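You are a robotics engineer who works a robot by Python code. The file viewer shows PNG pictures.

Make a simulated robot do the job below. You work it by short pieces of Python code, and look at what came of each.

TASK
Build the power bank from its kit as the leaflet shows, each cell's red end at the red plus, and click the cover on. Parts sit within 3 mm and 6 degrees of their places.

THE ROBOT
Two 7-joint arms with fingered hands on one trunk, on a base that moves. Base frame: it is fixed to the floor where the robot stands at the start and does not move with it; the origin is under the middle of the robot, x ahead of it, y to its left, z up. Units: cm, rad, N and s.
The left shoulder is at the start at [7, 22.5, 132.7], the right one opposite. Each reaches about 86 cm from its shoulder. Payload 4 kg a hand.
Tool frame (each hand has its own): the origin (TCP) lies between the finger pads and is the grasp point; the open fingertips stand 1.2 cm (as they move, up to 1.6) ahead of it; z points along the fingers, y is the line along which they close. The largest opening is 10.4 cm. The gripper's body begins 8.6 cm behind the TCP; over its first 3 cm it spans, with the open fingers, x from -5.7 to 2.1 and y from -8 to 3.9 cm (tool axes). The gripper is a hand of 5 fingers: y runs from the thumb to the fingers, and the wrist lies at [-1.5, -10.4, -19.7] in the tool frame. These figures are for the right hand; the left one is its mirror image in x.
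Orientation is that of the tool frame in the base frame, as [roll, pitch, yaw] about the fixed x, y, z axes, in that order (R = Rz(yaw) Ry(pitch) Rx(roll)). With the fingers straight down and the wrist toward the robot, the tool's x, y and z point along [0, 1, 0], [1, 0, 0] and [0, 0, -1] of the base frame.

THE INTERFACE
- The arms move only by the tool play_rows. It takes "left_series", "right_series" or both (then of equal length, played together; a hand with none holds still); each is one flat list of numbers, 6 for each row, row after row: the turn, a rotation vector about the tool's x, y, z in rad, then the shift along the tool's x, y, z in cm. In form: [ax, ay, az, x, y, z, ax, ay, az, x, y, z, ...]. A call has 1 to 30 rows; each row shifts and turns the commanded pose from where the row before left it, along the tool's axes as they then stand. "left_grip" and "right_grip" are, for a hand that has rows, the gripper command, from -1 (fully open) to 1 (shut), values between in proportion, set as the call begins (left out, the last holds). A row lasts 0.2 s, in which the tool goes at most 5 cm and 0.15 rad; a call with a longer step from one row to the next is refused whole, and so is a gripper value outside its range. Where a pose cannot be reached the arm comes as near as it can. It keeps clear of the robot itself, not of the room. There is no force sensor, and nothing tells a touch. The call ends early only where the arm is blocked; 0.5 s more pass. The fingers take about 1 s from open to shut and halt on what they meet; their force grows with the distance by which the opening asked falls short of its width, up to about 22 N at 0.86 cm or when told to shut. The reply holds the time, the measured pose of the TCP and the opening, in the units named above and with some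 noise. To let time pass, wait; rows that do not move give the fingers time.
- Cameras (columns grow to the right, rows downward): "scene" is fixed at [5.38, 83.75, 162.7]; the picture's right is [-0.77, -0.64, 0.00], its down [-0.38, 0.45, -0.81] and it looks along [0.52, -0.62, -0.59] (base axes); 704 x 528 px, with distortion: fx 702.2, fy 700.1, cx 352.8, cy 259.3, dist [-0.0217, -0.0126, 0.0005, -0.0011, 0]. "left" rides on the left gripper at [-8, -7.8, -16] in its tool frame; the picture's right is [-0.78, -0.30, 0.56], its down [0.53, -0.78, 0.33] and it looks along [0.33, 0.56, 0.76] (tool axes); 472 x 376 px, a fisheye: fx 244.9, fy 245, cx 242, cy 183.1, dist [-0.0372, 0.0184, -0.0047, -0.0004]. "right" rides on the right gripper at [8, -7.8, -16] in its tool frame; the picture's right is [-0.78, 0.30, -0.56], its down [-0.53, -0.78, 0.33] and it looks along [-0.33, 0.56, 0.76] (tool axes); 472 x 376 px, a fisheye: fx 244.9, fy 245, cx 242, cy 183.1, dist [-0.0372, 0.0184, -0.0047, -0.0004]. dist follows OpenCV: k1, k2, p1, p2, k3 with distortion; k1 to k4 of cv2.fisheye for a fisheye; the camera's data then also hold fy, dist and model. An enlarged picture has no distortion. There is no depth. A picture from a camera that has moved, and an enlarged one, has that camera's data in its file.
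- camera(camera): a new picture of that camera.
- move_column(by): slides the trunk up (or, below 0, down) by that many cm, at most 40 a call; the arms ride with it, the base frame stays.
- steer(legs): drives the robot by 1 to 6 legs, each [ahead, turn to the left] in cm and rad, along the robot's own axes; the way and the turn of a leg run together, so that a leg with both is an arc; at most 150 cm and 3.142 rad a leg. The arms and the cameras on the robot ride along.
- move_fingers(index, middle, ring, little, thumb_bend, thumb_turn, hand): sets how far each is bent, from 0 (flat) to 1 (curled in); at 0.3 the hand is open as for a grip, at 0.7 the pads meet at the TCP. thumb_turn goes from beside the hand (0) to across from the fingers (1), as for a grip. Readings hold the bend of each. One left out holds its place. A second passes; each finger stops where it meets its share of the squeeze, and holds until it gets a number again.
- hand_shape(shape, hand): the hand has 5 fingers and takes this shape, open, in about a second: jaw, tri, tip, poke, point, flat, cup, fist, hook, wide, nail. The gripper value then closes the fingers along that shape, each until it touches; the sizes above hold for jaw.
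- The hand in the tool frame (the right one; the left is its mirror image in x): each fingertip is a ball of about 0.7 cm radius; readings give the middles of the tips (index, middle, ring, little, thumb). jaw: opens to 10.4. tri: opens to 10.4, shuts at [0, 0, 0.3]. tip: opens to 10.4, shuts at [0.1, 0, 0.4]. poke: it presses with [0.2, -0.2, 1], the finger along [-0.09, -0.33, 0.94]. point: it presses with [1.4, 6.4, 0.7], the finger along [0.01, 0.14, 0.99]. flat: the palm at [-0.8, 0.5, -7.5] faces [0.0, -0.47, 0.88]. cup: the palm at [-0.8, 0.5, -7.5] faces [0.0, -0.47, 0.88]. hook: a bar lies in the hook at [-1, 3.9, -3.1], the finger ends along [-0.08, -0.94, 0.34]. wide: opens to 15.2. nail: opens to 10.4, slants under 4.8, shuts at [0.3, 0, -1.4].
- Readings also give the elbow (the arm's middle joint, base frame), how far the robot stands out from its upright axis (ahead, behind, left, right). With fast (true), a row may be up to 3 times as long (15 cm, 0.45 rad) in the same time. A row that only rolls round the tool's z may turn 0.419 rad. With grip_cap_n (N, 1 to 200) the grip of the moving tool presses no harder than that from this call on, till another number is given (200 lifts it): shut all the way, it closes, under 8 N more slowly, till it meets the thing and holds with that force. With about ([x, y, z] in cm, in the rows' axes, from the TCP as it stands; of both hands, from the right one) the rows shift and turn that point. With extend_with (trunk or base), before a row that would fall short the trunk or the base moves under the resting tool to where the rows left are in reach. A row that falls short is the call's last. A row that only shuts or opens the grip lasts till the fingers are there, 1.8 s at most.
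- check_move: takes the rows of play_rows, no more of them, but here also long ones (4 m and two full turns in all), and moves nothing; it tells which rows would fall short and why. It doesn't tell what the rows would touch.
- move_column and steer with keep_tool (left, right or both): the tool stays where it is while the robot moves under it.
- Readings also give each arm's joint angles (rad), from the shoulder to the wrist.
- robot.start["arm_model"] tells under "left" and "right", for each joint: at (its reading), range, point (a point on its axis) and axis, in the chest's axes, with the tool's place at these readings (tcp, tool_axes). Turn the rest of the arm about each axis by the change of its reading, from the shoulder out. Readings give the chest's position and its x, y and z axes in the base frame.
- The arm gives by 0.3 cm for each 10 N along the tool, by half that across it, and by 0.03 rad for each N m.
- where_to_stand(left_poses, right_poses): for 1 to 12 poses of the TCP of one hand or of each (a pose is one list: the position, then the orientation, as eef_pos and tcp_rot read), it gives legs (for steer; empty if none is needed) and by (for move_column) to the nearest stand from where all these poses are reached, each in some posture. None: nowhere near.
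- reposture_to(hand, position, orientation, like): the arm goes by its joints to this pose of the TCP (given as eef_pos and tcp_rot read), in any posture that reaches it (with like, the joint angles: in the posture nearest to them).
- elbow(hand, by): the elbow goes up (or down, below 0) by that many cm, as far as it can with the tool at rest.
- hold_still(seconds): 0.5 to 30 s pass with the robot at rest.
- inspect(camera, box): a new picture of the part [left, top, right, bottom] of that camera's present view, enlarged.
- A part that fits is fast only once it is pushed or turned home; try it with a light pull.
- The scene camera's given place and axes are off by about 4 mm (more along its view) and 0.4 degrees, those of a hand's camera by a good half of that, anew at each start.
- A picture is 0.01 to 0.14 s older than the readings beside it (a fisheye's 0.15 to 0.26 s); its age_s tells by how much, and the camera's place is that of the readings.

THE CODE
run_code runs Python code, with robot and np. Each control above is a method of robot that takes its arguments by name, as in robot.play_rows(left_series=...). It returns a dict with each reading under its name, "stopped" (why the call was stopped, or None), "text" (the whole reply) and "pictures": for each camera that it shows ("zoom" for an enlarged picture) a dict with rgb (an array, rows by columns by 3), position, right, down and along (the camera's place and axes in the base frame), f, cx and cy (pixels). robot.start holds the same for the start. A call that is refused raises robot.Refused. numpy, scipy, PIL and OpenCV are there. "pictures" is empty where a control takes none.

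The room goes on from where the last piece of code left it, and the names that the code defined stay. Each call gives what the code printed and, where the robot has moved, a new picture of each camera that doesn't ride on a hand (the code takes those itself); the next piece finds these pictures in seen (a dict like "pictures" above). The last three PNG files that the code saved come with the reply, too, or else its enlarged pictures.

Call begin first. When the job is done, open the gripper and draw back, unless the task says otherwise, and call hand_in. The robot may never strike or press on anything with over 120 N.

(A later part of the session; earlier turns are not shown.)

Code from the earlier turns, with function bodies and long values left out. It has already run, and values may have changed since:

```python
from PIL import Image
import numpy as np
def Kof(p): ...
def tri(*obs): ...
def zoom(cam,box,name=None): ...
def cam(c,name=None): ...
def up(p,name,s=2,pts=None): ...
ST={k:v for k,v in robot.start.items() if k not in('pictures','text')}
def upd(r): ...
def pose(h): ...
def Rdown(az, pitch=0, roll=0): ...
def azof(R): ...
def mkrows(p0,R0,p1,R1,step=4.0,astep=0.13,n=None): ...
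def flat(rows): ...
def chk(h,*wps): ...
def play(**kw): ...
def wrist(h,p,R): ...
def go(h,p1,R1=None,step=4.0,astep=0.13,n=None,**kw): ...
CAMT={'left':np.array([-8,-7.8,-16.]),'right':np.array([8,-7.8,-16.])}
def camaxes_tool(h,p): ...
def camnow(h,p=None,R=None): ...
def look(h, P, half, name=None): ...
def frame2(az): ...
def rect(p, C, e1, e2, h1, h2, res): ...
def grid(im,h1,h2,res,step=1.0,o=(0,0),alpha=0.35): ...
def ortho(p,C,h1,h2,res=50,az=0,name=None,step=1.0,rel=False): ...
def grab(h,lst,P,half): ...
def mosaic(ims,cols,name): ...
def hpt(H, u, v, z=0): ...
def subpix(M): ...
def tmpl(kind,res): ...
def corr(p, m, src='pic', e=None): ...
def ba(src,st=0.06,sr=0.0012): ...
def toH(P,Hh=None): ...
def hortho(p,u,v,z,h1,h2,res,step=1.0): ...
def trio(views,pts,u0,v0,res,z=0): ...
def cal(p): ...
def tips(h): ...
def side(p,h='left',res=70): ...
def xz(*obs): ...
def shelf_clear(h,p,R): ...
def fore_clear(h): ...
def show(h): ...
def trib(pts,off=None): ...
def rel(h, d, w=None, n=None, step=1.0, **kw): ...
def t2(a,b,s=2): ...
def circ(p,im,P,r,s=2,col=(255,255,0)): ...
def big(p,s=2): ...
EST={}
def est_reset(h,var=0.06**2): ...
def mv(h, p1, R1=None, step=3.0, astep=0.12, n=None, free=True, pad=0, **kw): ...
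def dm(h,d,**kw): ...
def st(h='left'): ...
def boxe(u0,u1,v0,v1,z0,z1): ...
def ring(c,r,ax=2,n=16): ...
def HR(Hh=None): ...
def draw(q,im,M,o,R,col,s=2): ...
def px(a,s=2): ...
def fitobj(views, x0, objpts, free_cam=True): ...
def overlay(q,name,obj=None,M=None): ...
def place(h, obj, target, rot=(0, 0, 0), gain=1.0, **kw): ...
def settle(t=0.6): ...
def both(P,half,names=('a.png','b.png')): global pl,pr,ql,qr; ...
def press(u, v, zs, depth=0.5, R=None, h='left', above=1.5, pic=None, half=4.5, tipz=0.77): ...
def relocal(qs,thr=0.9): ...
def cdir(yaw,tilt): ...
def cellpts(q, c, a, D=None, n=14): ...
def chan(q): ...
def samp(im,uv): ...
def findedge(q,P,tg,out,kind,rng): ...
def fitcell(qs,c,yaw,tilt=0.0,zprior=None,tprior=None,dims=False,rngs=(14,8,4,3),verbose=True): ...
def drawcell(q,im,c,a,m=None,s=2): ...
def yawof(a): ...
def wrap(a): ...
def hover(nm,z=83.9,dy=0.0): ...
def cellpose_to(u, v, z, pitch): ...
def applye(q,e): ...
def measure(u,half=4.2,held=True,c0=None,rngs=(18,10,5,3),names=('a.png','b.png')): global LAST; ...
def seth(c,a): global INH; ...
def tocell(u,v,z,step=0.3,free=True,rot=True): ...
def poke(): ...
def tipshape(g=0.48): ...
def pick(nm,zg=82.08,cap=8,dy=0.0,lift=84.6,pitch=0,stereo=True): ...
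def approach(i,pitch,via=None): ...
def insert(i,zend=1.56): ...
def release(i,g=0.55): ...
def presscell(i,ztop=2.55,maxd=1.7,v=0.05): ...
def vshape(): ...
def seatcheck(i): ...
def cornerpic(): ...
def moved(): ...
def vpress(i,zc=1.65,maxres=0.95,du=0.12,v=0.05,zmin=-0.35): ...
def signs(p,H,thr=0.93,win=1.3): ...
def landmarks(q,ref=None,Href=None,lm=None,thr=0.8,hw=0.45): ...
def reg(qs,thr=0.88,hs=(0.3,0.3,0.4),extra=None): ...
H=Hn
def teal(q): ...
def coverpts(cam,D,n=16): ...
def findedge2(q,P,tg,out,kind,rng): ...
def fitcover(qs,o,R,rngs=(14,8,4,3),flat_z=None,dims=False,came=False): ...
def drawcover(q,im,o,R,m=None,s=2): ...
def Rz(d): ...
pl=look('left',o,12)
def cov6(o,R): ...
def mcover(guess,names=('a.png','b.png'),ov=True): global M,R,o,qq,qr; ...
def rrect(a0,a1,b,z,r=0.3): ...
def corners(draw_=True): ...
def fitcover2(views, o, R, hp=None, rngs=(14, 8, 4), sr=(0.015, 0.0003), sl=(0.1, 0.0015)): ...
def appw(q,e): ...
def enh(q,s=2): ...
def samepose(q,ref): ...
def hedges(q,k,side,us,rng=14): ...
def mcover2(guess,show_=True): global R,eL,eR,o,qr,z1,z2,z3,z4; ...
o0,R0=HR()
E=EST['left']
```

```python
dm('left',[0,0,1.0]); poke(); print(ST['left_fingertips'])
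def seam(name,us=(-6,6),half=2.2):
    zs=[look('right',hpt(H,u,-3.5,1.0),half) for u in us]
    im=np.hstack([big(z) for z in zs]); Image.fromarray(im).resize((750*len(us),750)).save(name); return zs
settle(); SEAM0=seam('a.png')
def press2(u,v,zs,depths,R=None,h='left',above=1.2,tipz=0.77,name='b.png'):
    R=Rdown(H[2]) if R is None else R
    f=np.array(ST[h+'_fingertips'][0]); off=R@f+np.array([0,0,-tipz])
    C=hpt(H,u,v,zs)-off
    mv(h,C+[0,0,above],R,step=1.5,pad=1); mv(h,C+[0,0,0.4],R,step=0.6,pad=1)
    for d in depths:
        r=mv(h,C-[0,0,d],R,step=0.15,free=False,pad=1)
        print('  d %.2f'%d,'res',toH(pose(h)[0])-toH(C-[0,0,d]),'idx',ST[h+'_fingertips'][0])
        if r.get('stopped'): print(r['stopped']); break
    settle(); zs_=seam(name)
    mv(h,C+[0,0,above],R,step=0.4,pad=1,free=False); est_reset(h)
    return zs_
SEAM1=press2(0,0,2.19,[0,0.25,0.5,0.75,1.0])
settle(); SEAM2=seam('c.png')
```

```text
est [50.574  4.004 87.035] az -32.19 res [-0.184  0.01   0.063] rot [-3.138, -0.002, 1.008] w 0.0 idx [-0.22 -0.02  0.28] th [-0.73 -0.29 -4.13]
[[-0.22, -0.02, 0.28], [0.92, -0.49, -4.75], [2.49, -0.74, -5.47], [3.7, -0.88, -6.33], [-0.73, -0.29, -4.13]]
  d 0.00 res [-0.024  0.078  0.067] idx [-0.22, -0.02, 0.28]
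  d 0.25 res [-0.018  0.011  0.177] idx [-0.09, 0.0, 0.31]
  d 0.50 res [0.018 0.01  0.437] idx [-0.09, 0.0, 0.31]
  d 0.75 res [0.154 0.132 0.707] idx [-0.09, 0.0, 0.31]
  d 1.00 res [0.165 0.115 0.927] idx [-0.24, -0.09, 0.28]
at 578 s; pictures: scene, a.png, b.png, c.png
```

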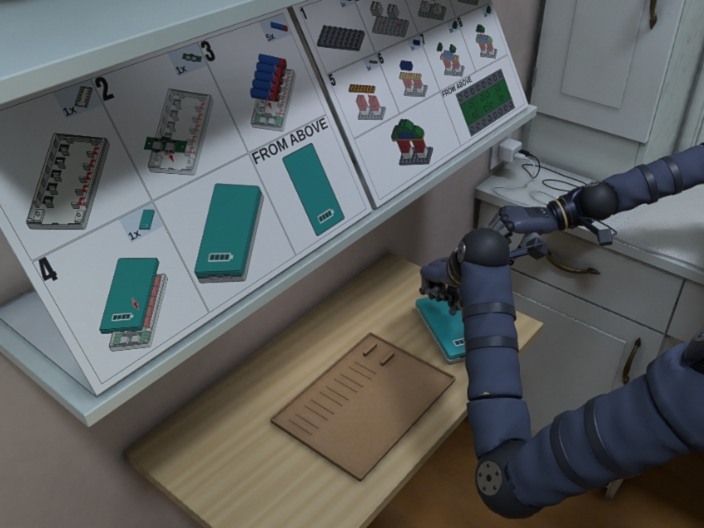

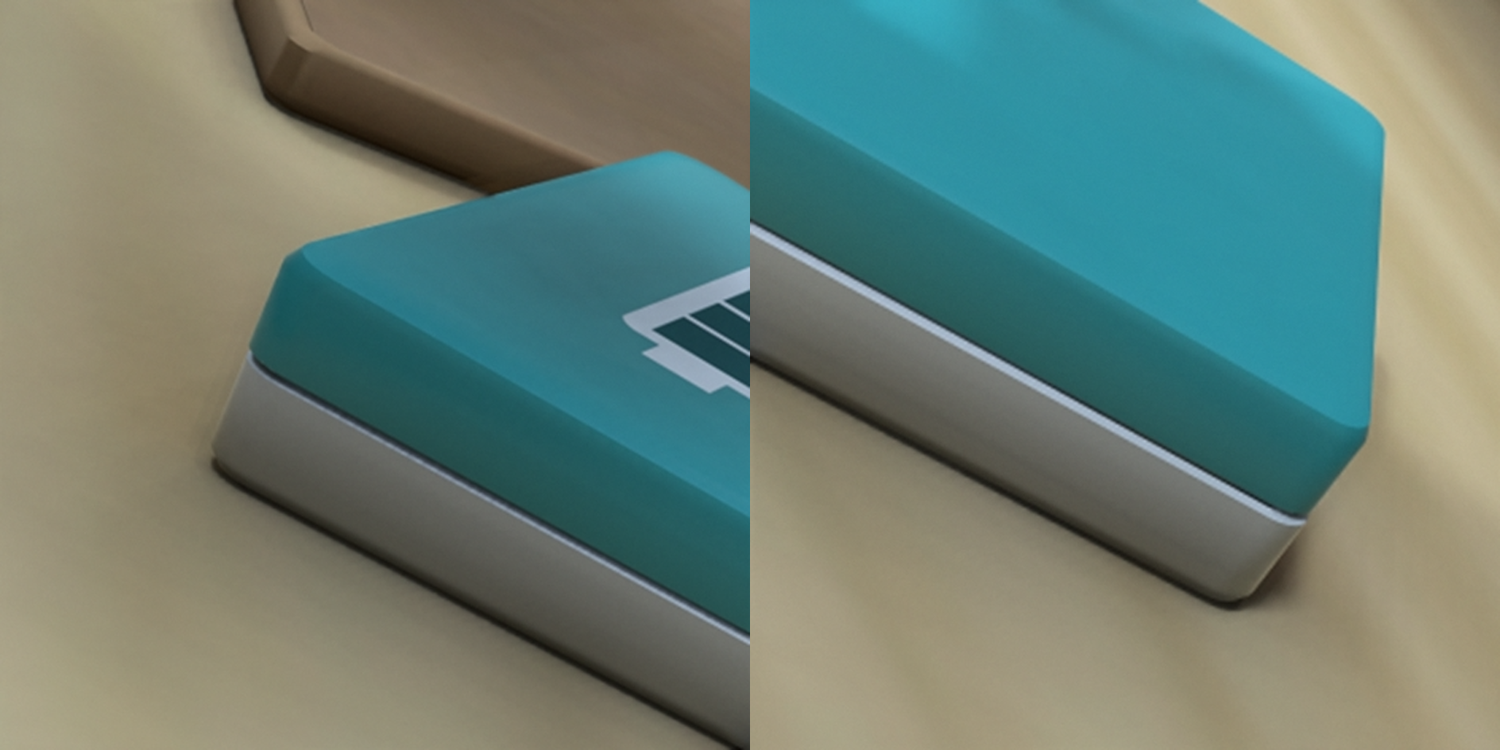

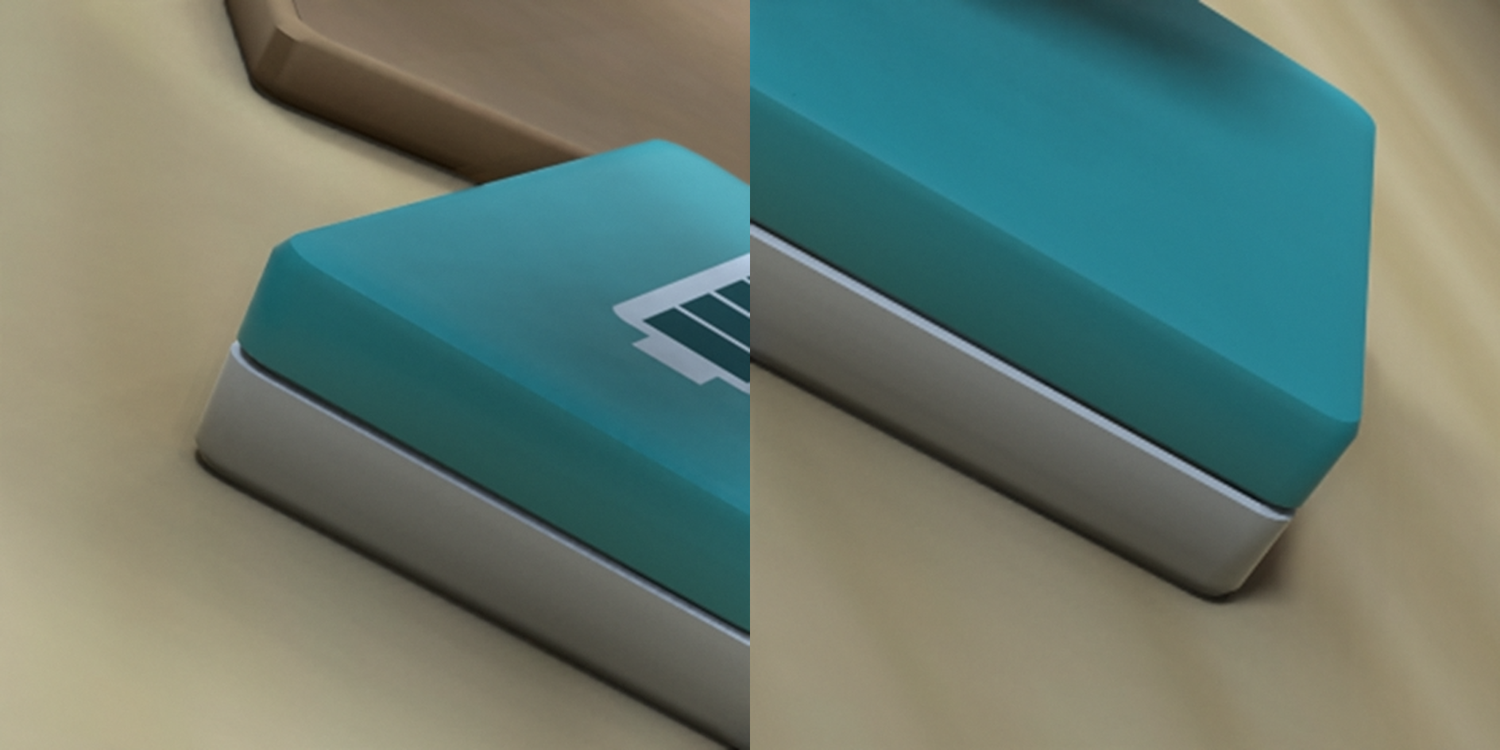

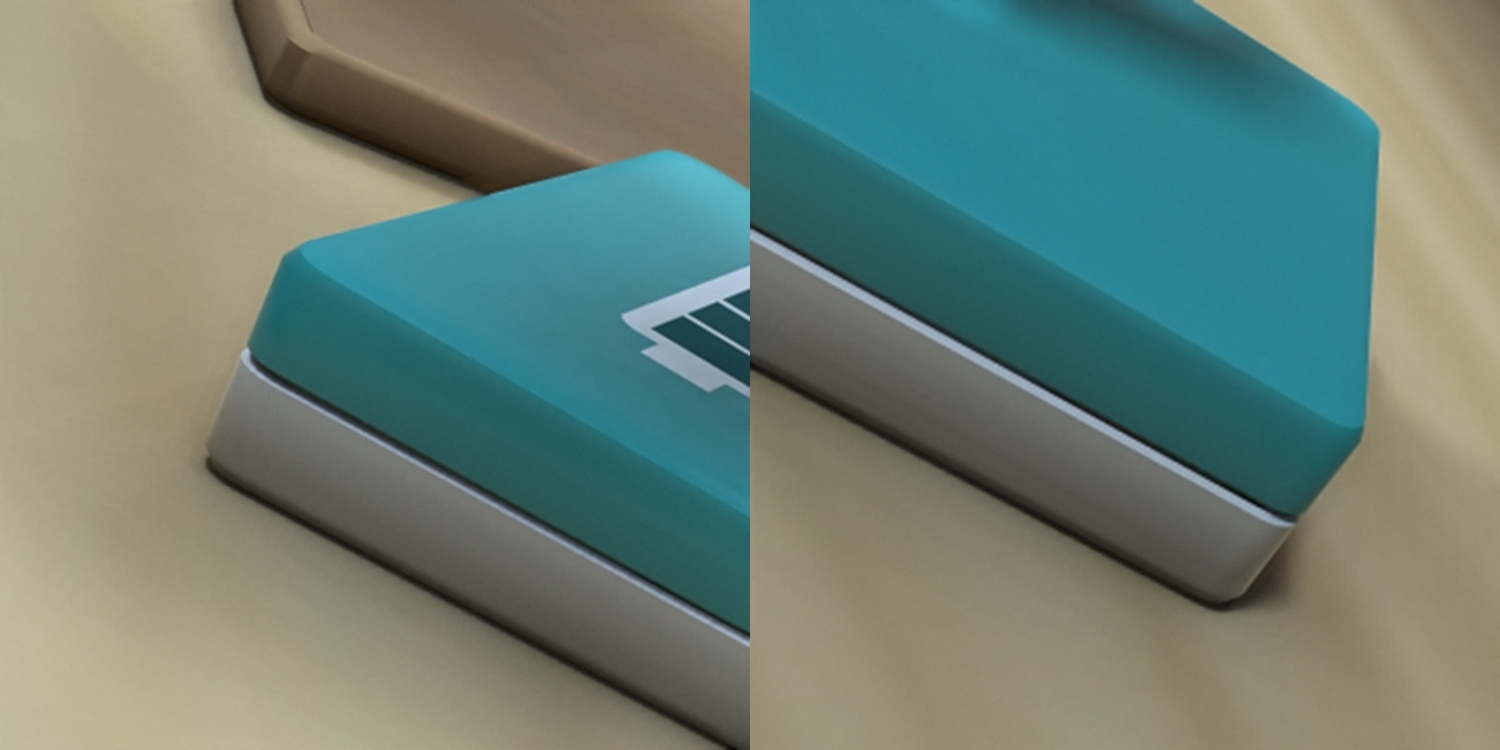

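```python
dm('left',[0,0,1.5],step=1.5)
Rv=Rdown(H[2]+10,-30)
P=hpt(H,-5.5,5.0,5.5)
print(chk('left',(P,Rv)), shelf_clear('left',P,Rv))
print('cam',toH(P+Rv@CAMT['left']))
z=zoom('scene',[60,130,360,370],'b.png')
```

```text
every row is in reach
left fingertips at the last pose, as now bent (base frame): [[50.0, 10.0, 85.6], [47.7, 12.1, 89.7], [47.7, 13.8, 90.3], [47.7, 15.1, 90.8], [47.4, 10.6, 89.2]] 18.698625398900187
cam [-18.642  -5.441  15.456]
at 579 s; pictures: scene, b.png
```

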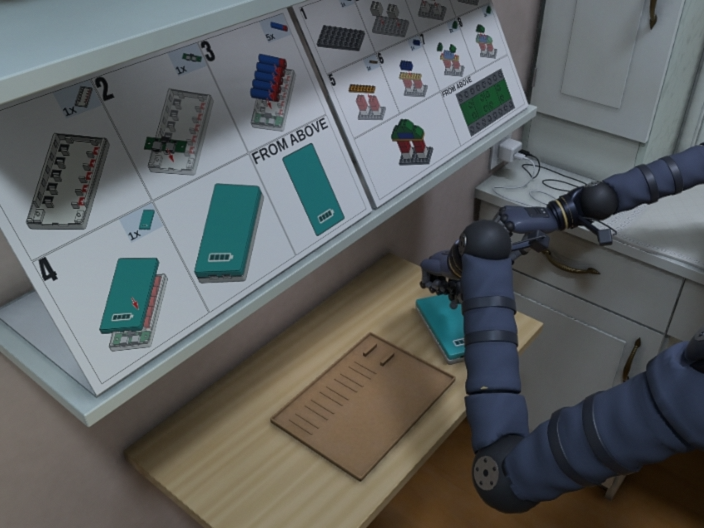

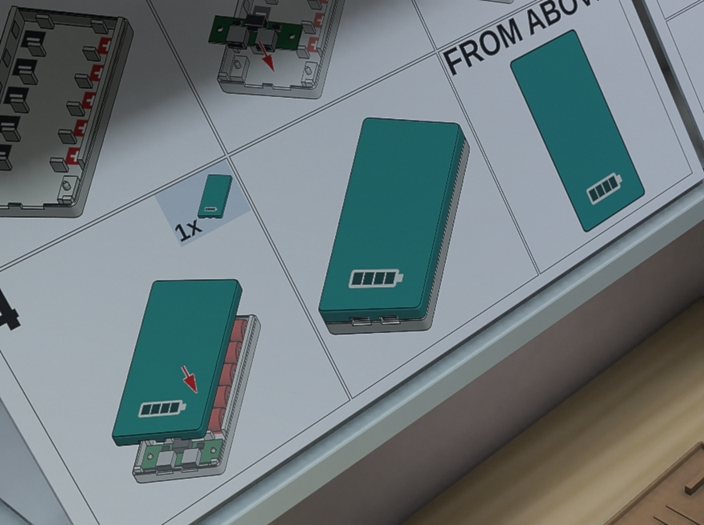

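```python
Rv=Rdown(H[2]+10,-35); P=hpt(H,-6.5,9.0,4.5)
print('cam',toH(P+Rv@CAMT['left']),chk('left',(P+[0,0,2],Rv),(P,Rv)))
mv('left',P+[0,0,2],Rv,step=2,astep=0.1); mv('left',P,Rv,step=1,pad=1); settle(); show('left')
pl=look('left',hpt(H,-7.5,0,1),4.6); up(pl,'a.png')
z=zoom('scene',[185,235,275,300],'b.png')
```

```text
cam [-20.441  -1.582  13.133] every row is in reach
left fingertips at the last pose, as now bent (base frame): [[51.3, 13.9, 84.6], [48.7, 16.1, 88.5], [48.7, 17.9, 89.0], [48.6, 19.2, 89.4], [48.4, 14.6, 88.0]]
left [51.16 13.95 84.71] az -22.21 z [ 0.528 -0.223 -0.819] w 0.0 elbow [7.92, 38.55, 86.76] q [-0.044, 0.529, -0.335, 2.169, 0.216, -0.66, 0.297] clr 20.0 22.3 t 582.0
at 582 s; pictures: scene, a.png, b.png
```

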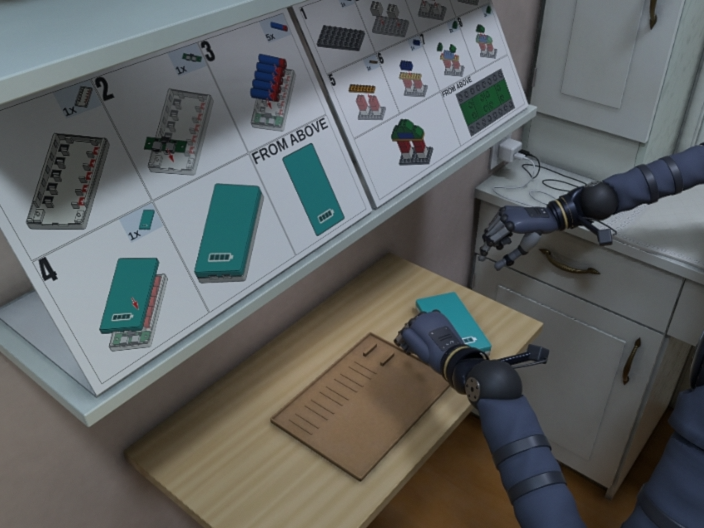

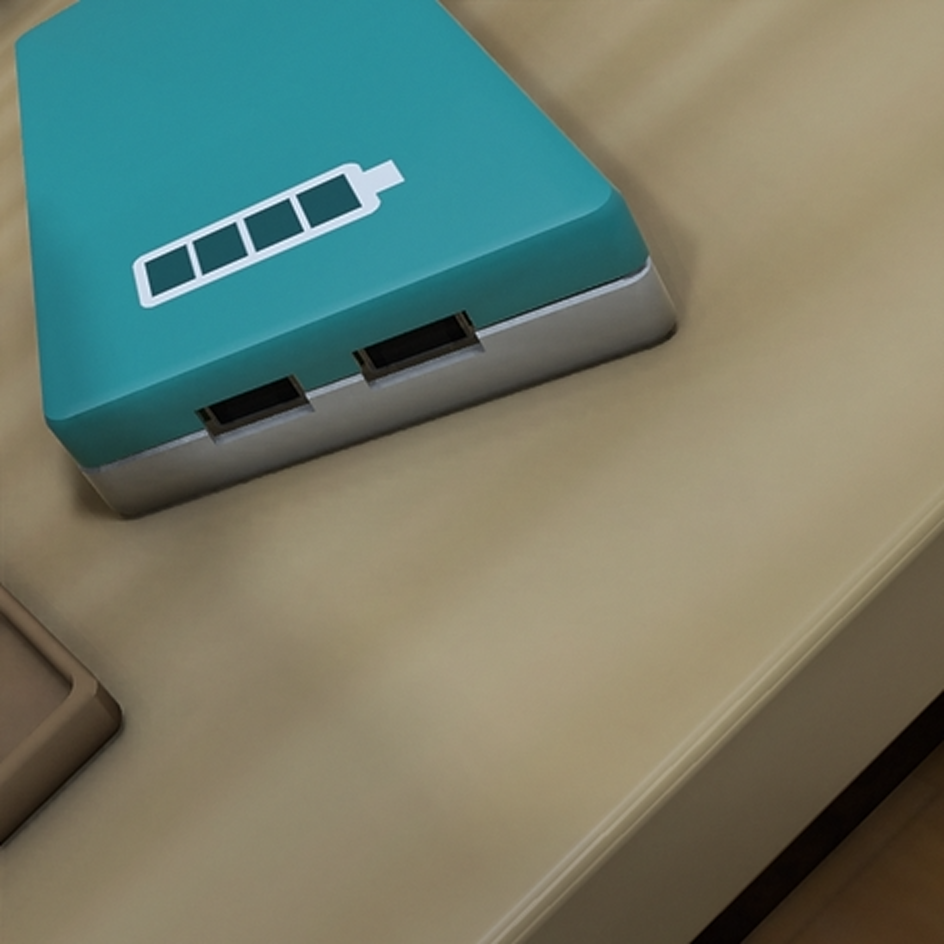

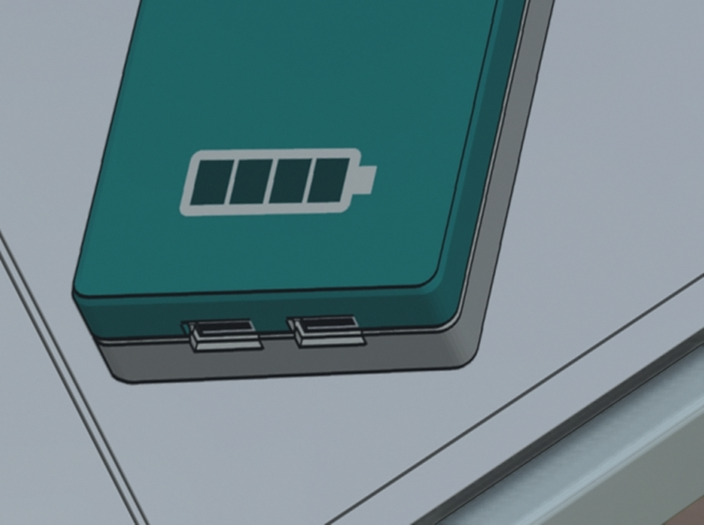

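```python
mv('left',hpt(H,-8.5,11.0,4.5),Rdown(H[2]+5,-35),step=1.5,pad=1)
est_reset('right')
Rr_=Rdown(H[2]+90,0); Pg=hpt(H,1.5,0,1.55+0.35)
print(chk('right',([54,-11,87.5],Rdown(52,-25)),(Pg+[0,0,5],Rr_),(Pg,Rr_)),shelf_clear('right',Pg+[0,0,5],Rr_))
mv('right',[54,-11,87.5],Rdown(52,-25),step=2)
upd(robot.hand_shape(shape='tri',hand='right')); play(right_series=[0]*6,right_grip=-0.9)
mv('right',Pg+[0,0,4],Rr_,step=2,astep=0.1,pad=1); settle(); show('right'); print(ST['right_fingertips'],[toH(t) for t in tips('right')])
pl=look('left',hpt(H,0,0,3),10); up(pl,'a.png'); pr=look('right',hpt(H,0,0,2),10); up(pr,'b.png')
```

```text
every row is in reach
right fingertips at the last pose, as now bent (base frame): [[54.3, 3.9, 81.9], [53.8, 1.4, 87.0], [55.0, 0.3, 87.8], [55.9, -0.4, 88.5], [52.1, 0.5, 82.0]] 0.47996095888811574
right [52.99  2.27 86.24] az 57.48 z [ 0.003  0.    -1.   ] w 9.52 elbow [37.36, -35.3, 113.13] q [1.504, 0.459, -1.778, 1.696, 1.248, -0.726, 0.377] clr 1.3 1.5 t 589.0
[[0.86, 5.23, 0.51], [-0.85, 5.64, 0.46], [-2.49, -0.7, -5.53], [-3.67, -0.79, -6.19], [0.14, -5.84, 0.22]] [array([0.521, 5.194, 5.493]), array([2.232, 5.601, 5.547]), array([ 3.847, -0.752, 11.531]), array([ 5.026, -0.845, 12.193]), array([ 1.219, -5.877,  5.767])]
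at 589 s; pictures: scene, a.png, b.png
```

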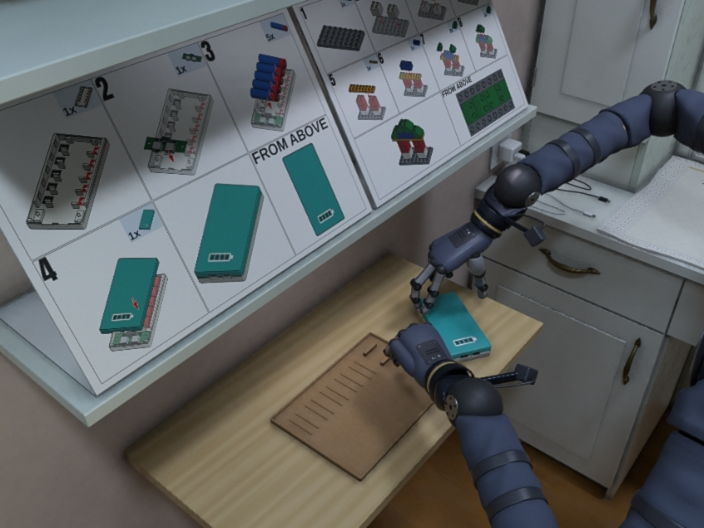

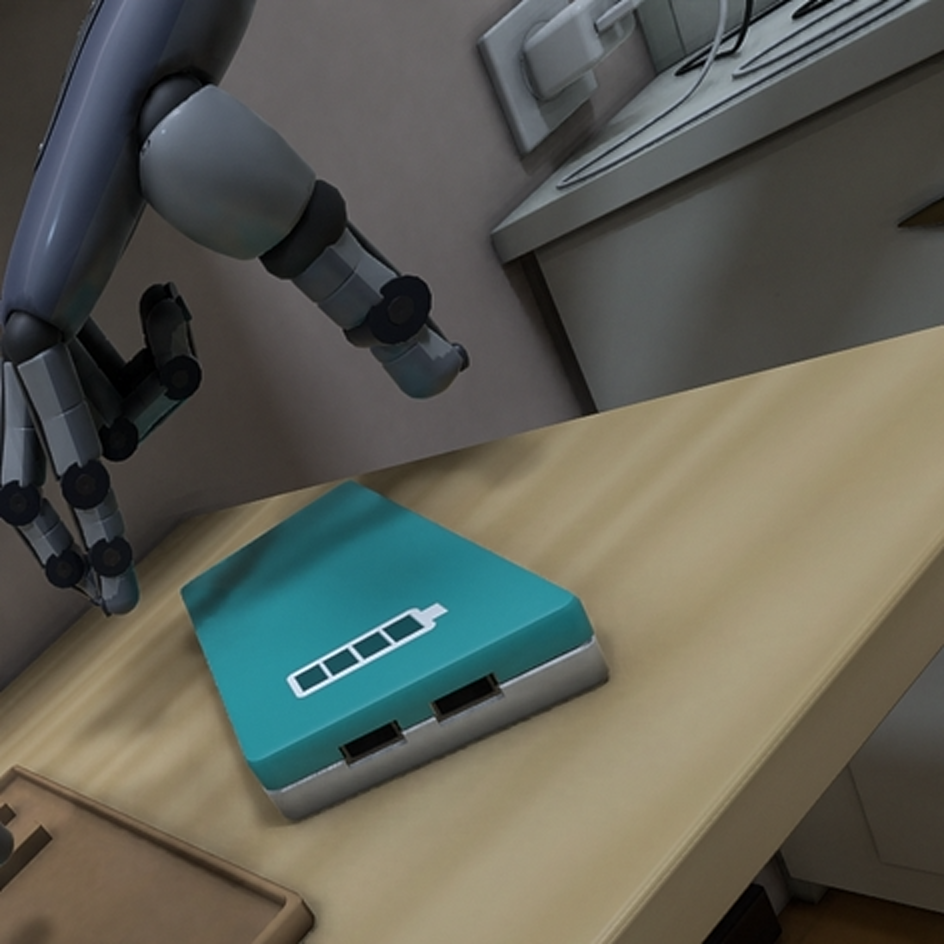

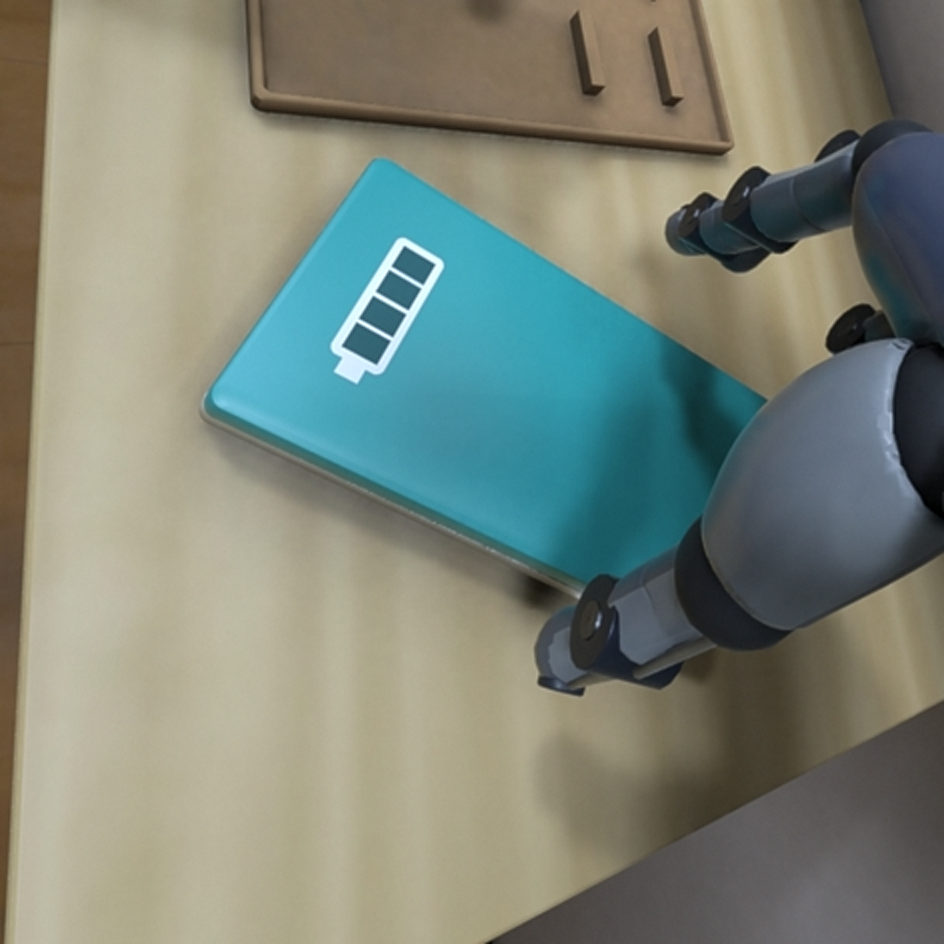

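```python
mv('right',Pg+[0,0,0.05],Rr_,step=1.0,pad=1); print([toH(t) for t in tips('right')[[0,1,4]]])
settle(); pl0=look('left',hpt(H,-3,0,1),7); up(pl0,'a.png')
play(right_series=[0]*6,right_grip=1,grip_cap_n=8); print(ST['right_width'],[toH(t) for t in tips('right')[[0,1,4]]])
settle(0.5); pl1=look('left',hpt(H,-3,0,1),7); up(pl1,'b.png')
E=EST['right']; PG0=E['p'].copy()
mv('right',PG0+[0,0,0.45],step=0.15,free=False,pad=1); print(E['res'],ST['right_width'])
settle(0.5); pl2=look('left',hpt(H,-3,0,1),7); up(pl2,'c.png')
```

```text
[array([0.811, 5.39 , 1.473]), array([2.522, 5.797, 1.527]), array([ 1.509, -5.681,  1.747])]
7.84 [array([0.758, 5.38 , 1.463]), array([2.556, 4.747, 1.696]), array([ 1.619, -4.172,  1.65 ])]
[-0.108  0.002 -0.138] 7.85
at 595 s; pictures: scene, a.png, b.png, c.png
```

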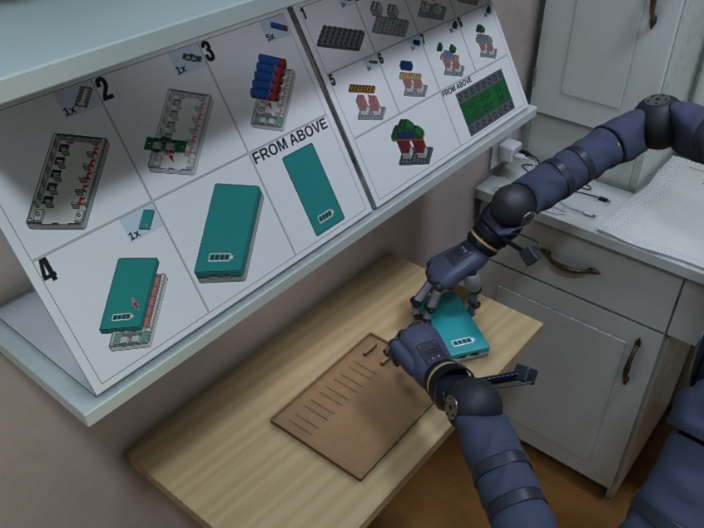

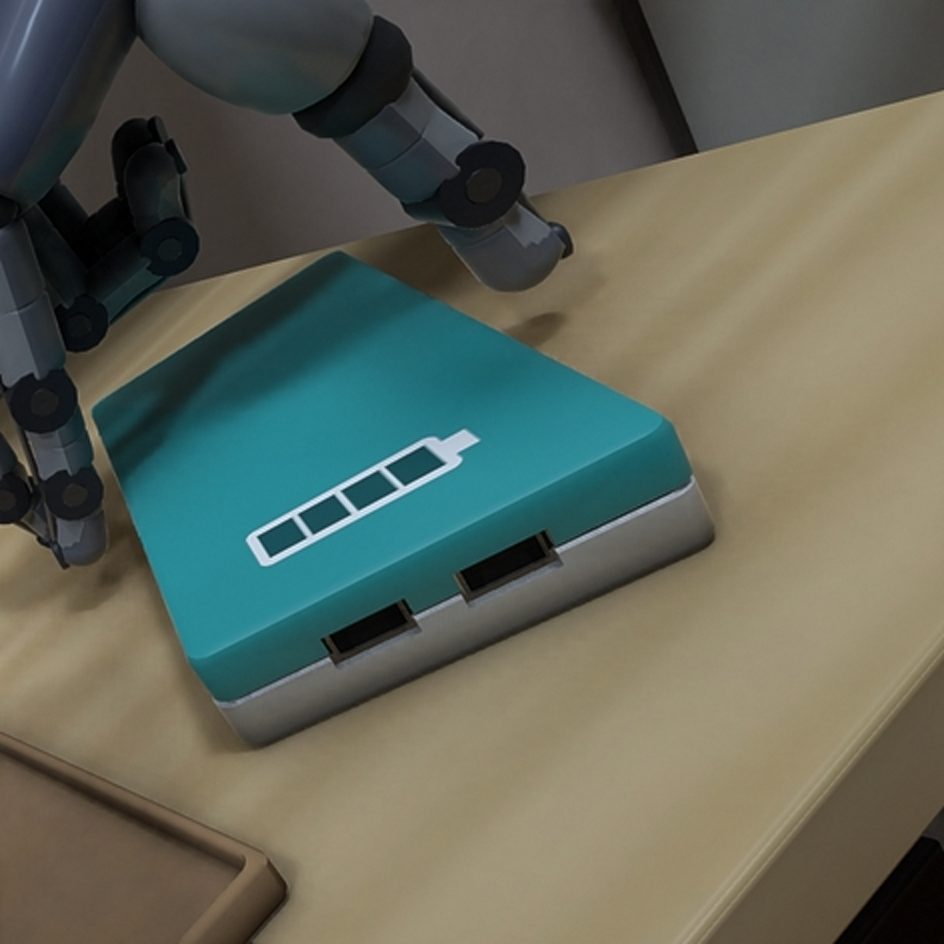

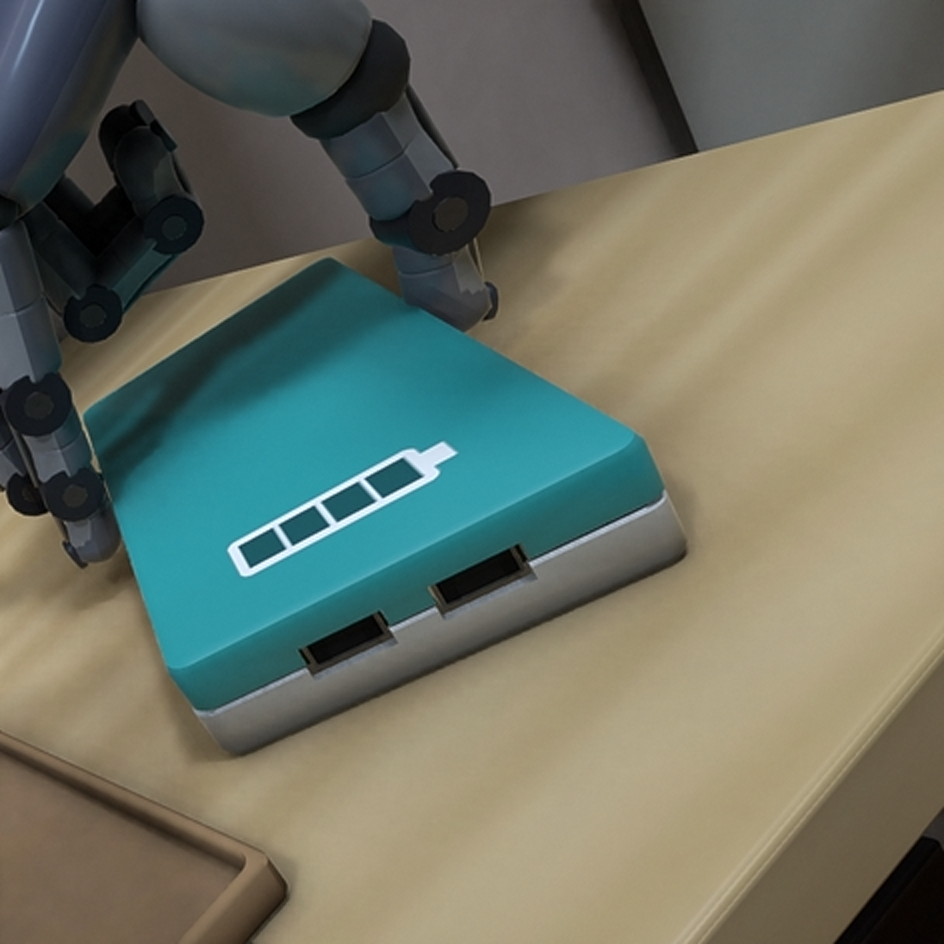

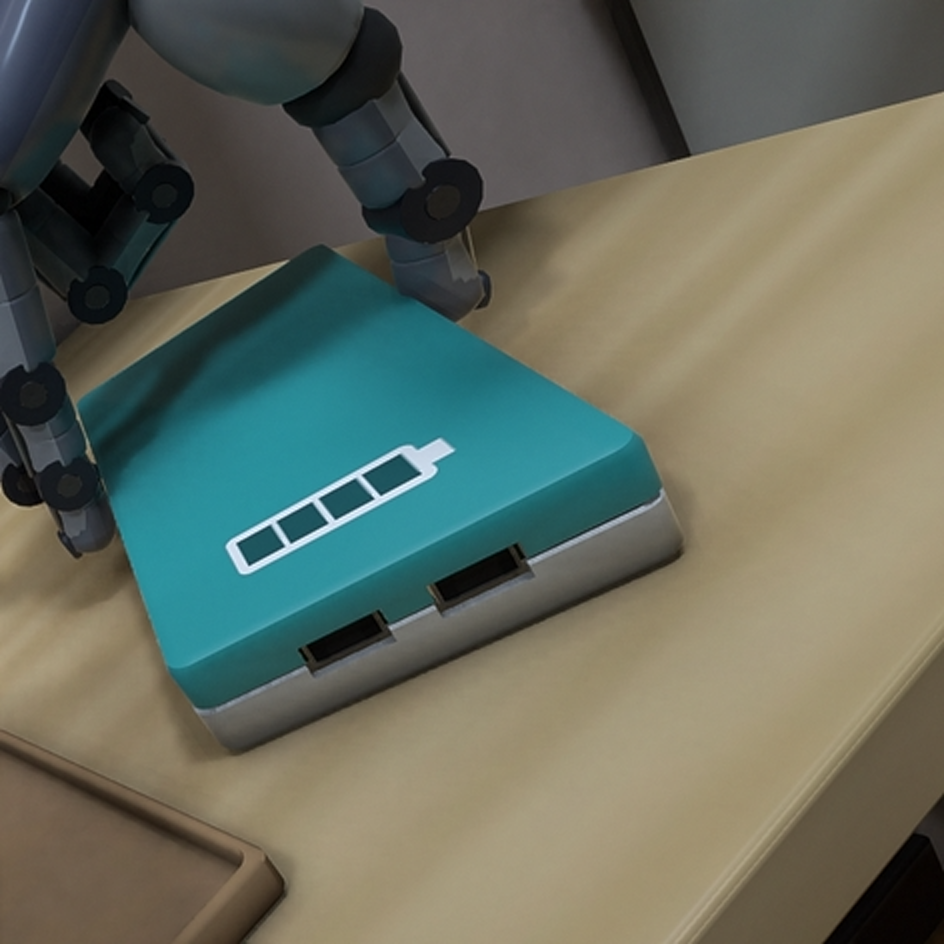

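```python
ps=look('scene',hpt(H,1,2,1),9.5); up(ps,'a.png')
pr=look('right',hpt(H,-1,-3.5,1),6); up(pr,'b.png')
pl=look('left',hpt(H,-3,4.2,1),3.5); up(pl,'c.png')
```

```text
at 595 s; pictures: a.png, b.png, c.png
```

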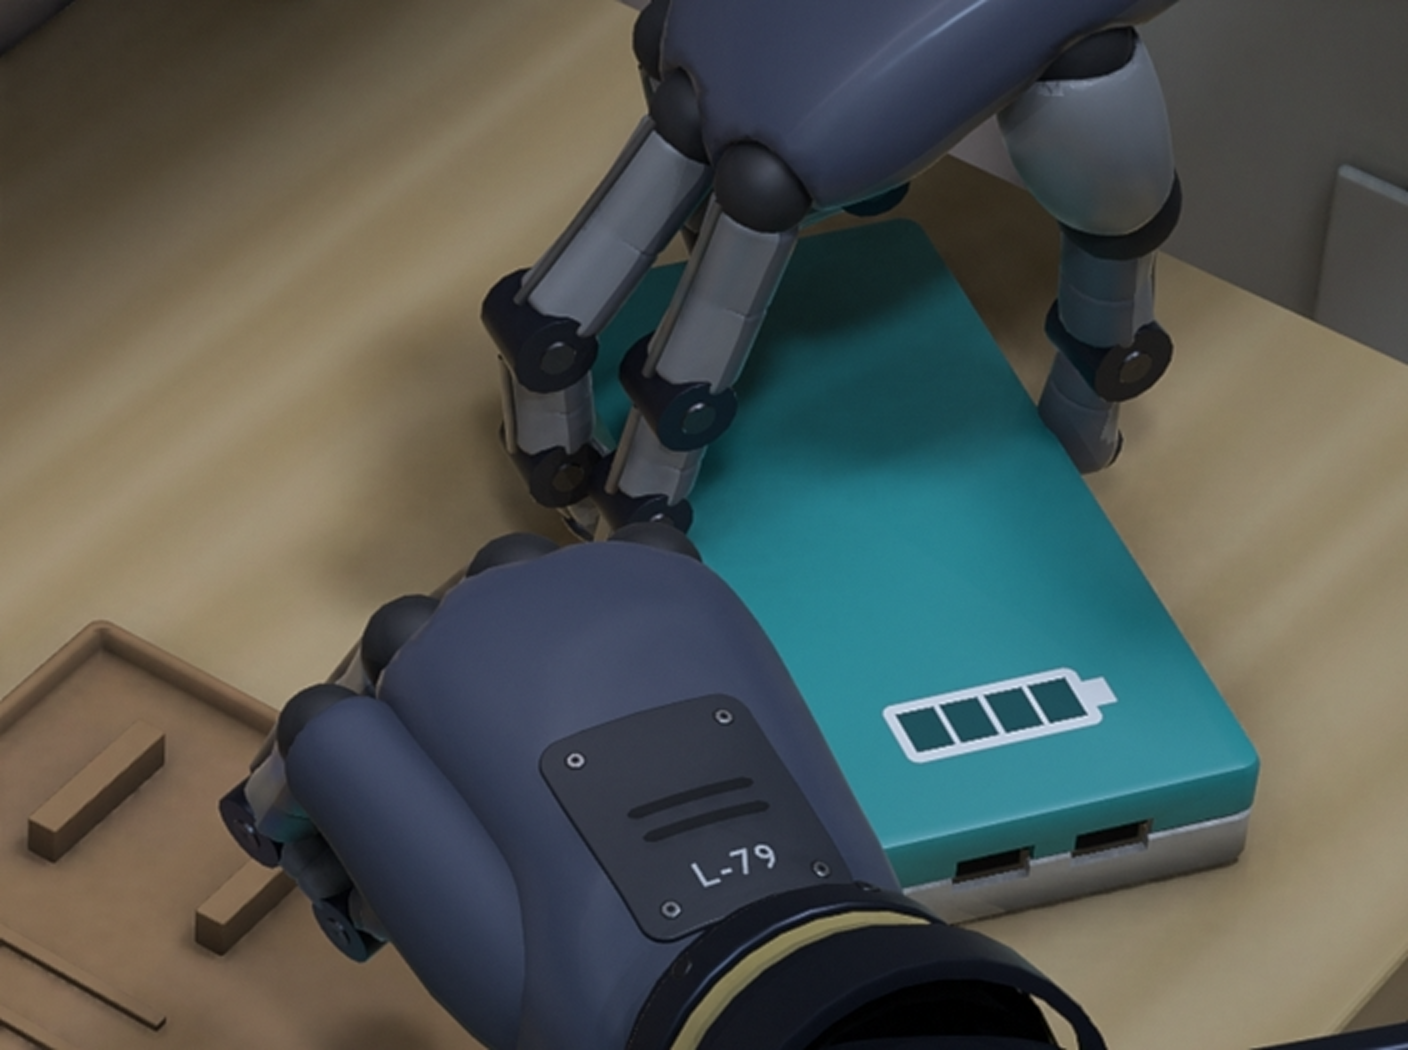

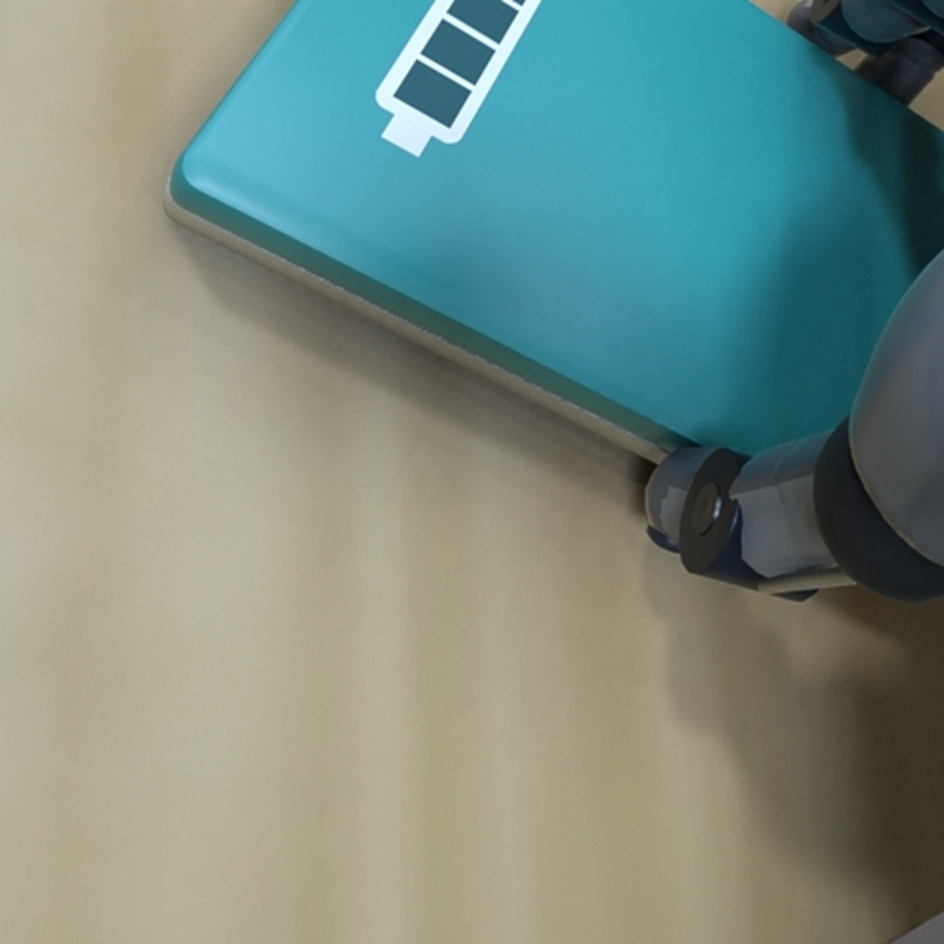

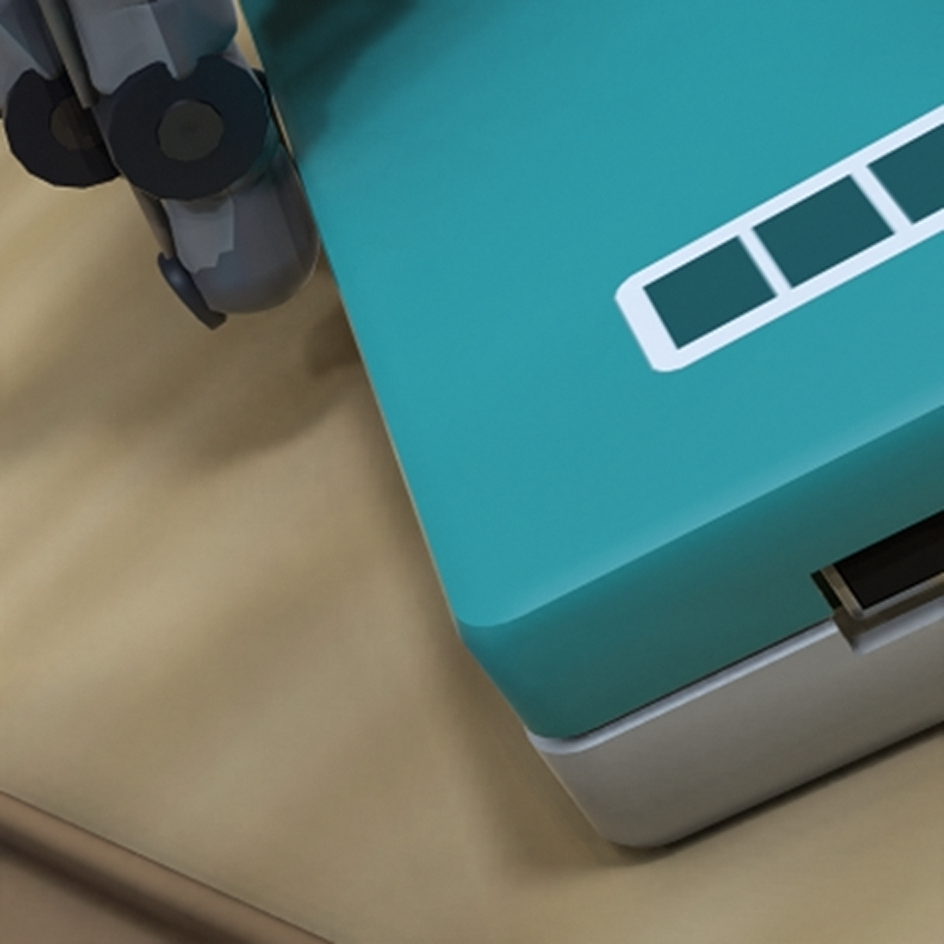

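```python
Rv=Rdown(H[2]-30,-40); P=hpt(H,-1,17,3.6)
print('cam',toH(P+Rv@CAMT['left']),P,chk('left',(P,Rv)))
mv('left',P,Rv,step=3,astep=0.14); settle(0.5); show('left'); print(ST['right_width'],ST['right_fingertips'])
pl=look('left',hpt(H,0,3.9,1),7); up(pl,'a.png')
pl2=look('left',hpt(H,6,4.2,1),2.5); up(pl2,'b.png')
```

```text
cam [-19.081  18.202  10.843] [60.121 17.924 83.843] every row is in reach
left fingertips at the last pose, as now bent (base frame): [[60.2, 17.6, 83.8], [59.5, 21.3, 87.3], [60.6, 22.7, 87.7], [61.4, 23.8, 88.1], [58.3, 20.3, 86.8]]
left [59.99 18.01 83.93] az -62.44 z [ 0.296 -0.568 -0.768] w 0.0 elbow [29.5, 46.52, 111.36] q [1.44, 0.867, -2.142, 1.351, 0.595, 0.695, 0.766] clr 13.5 9.5 t 597.5
7.87 [[0.83, 4.84, 0.56], [-0.94, 4.6, 0.28], [-2.48, -0.55, -6.53], [-3.65, -0.5, -7.05], [-0.1, -4.25, 0.36]]
at 597 s; pictures: scene, a.png, b.png
```

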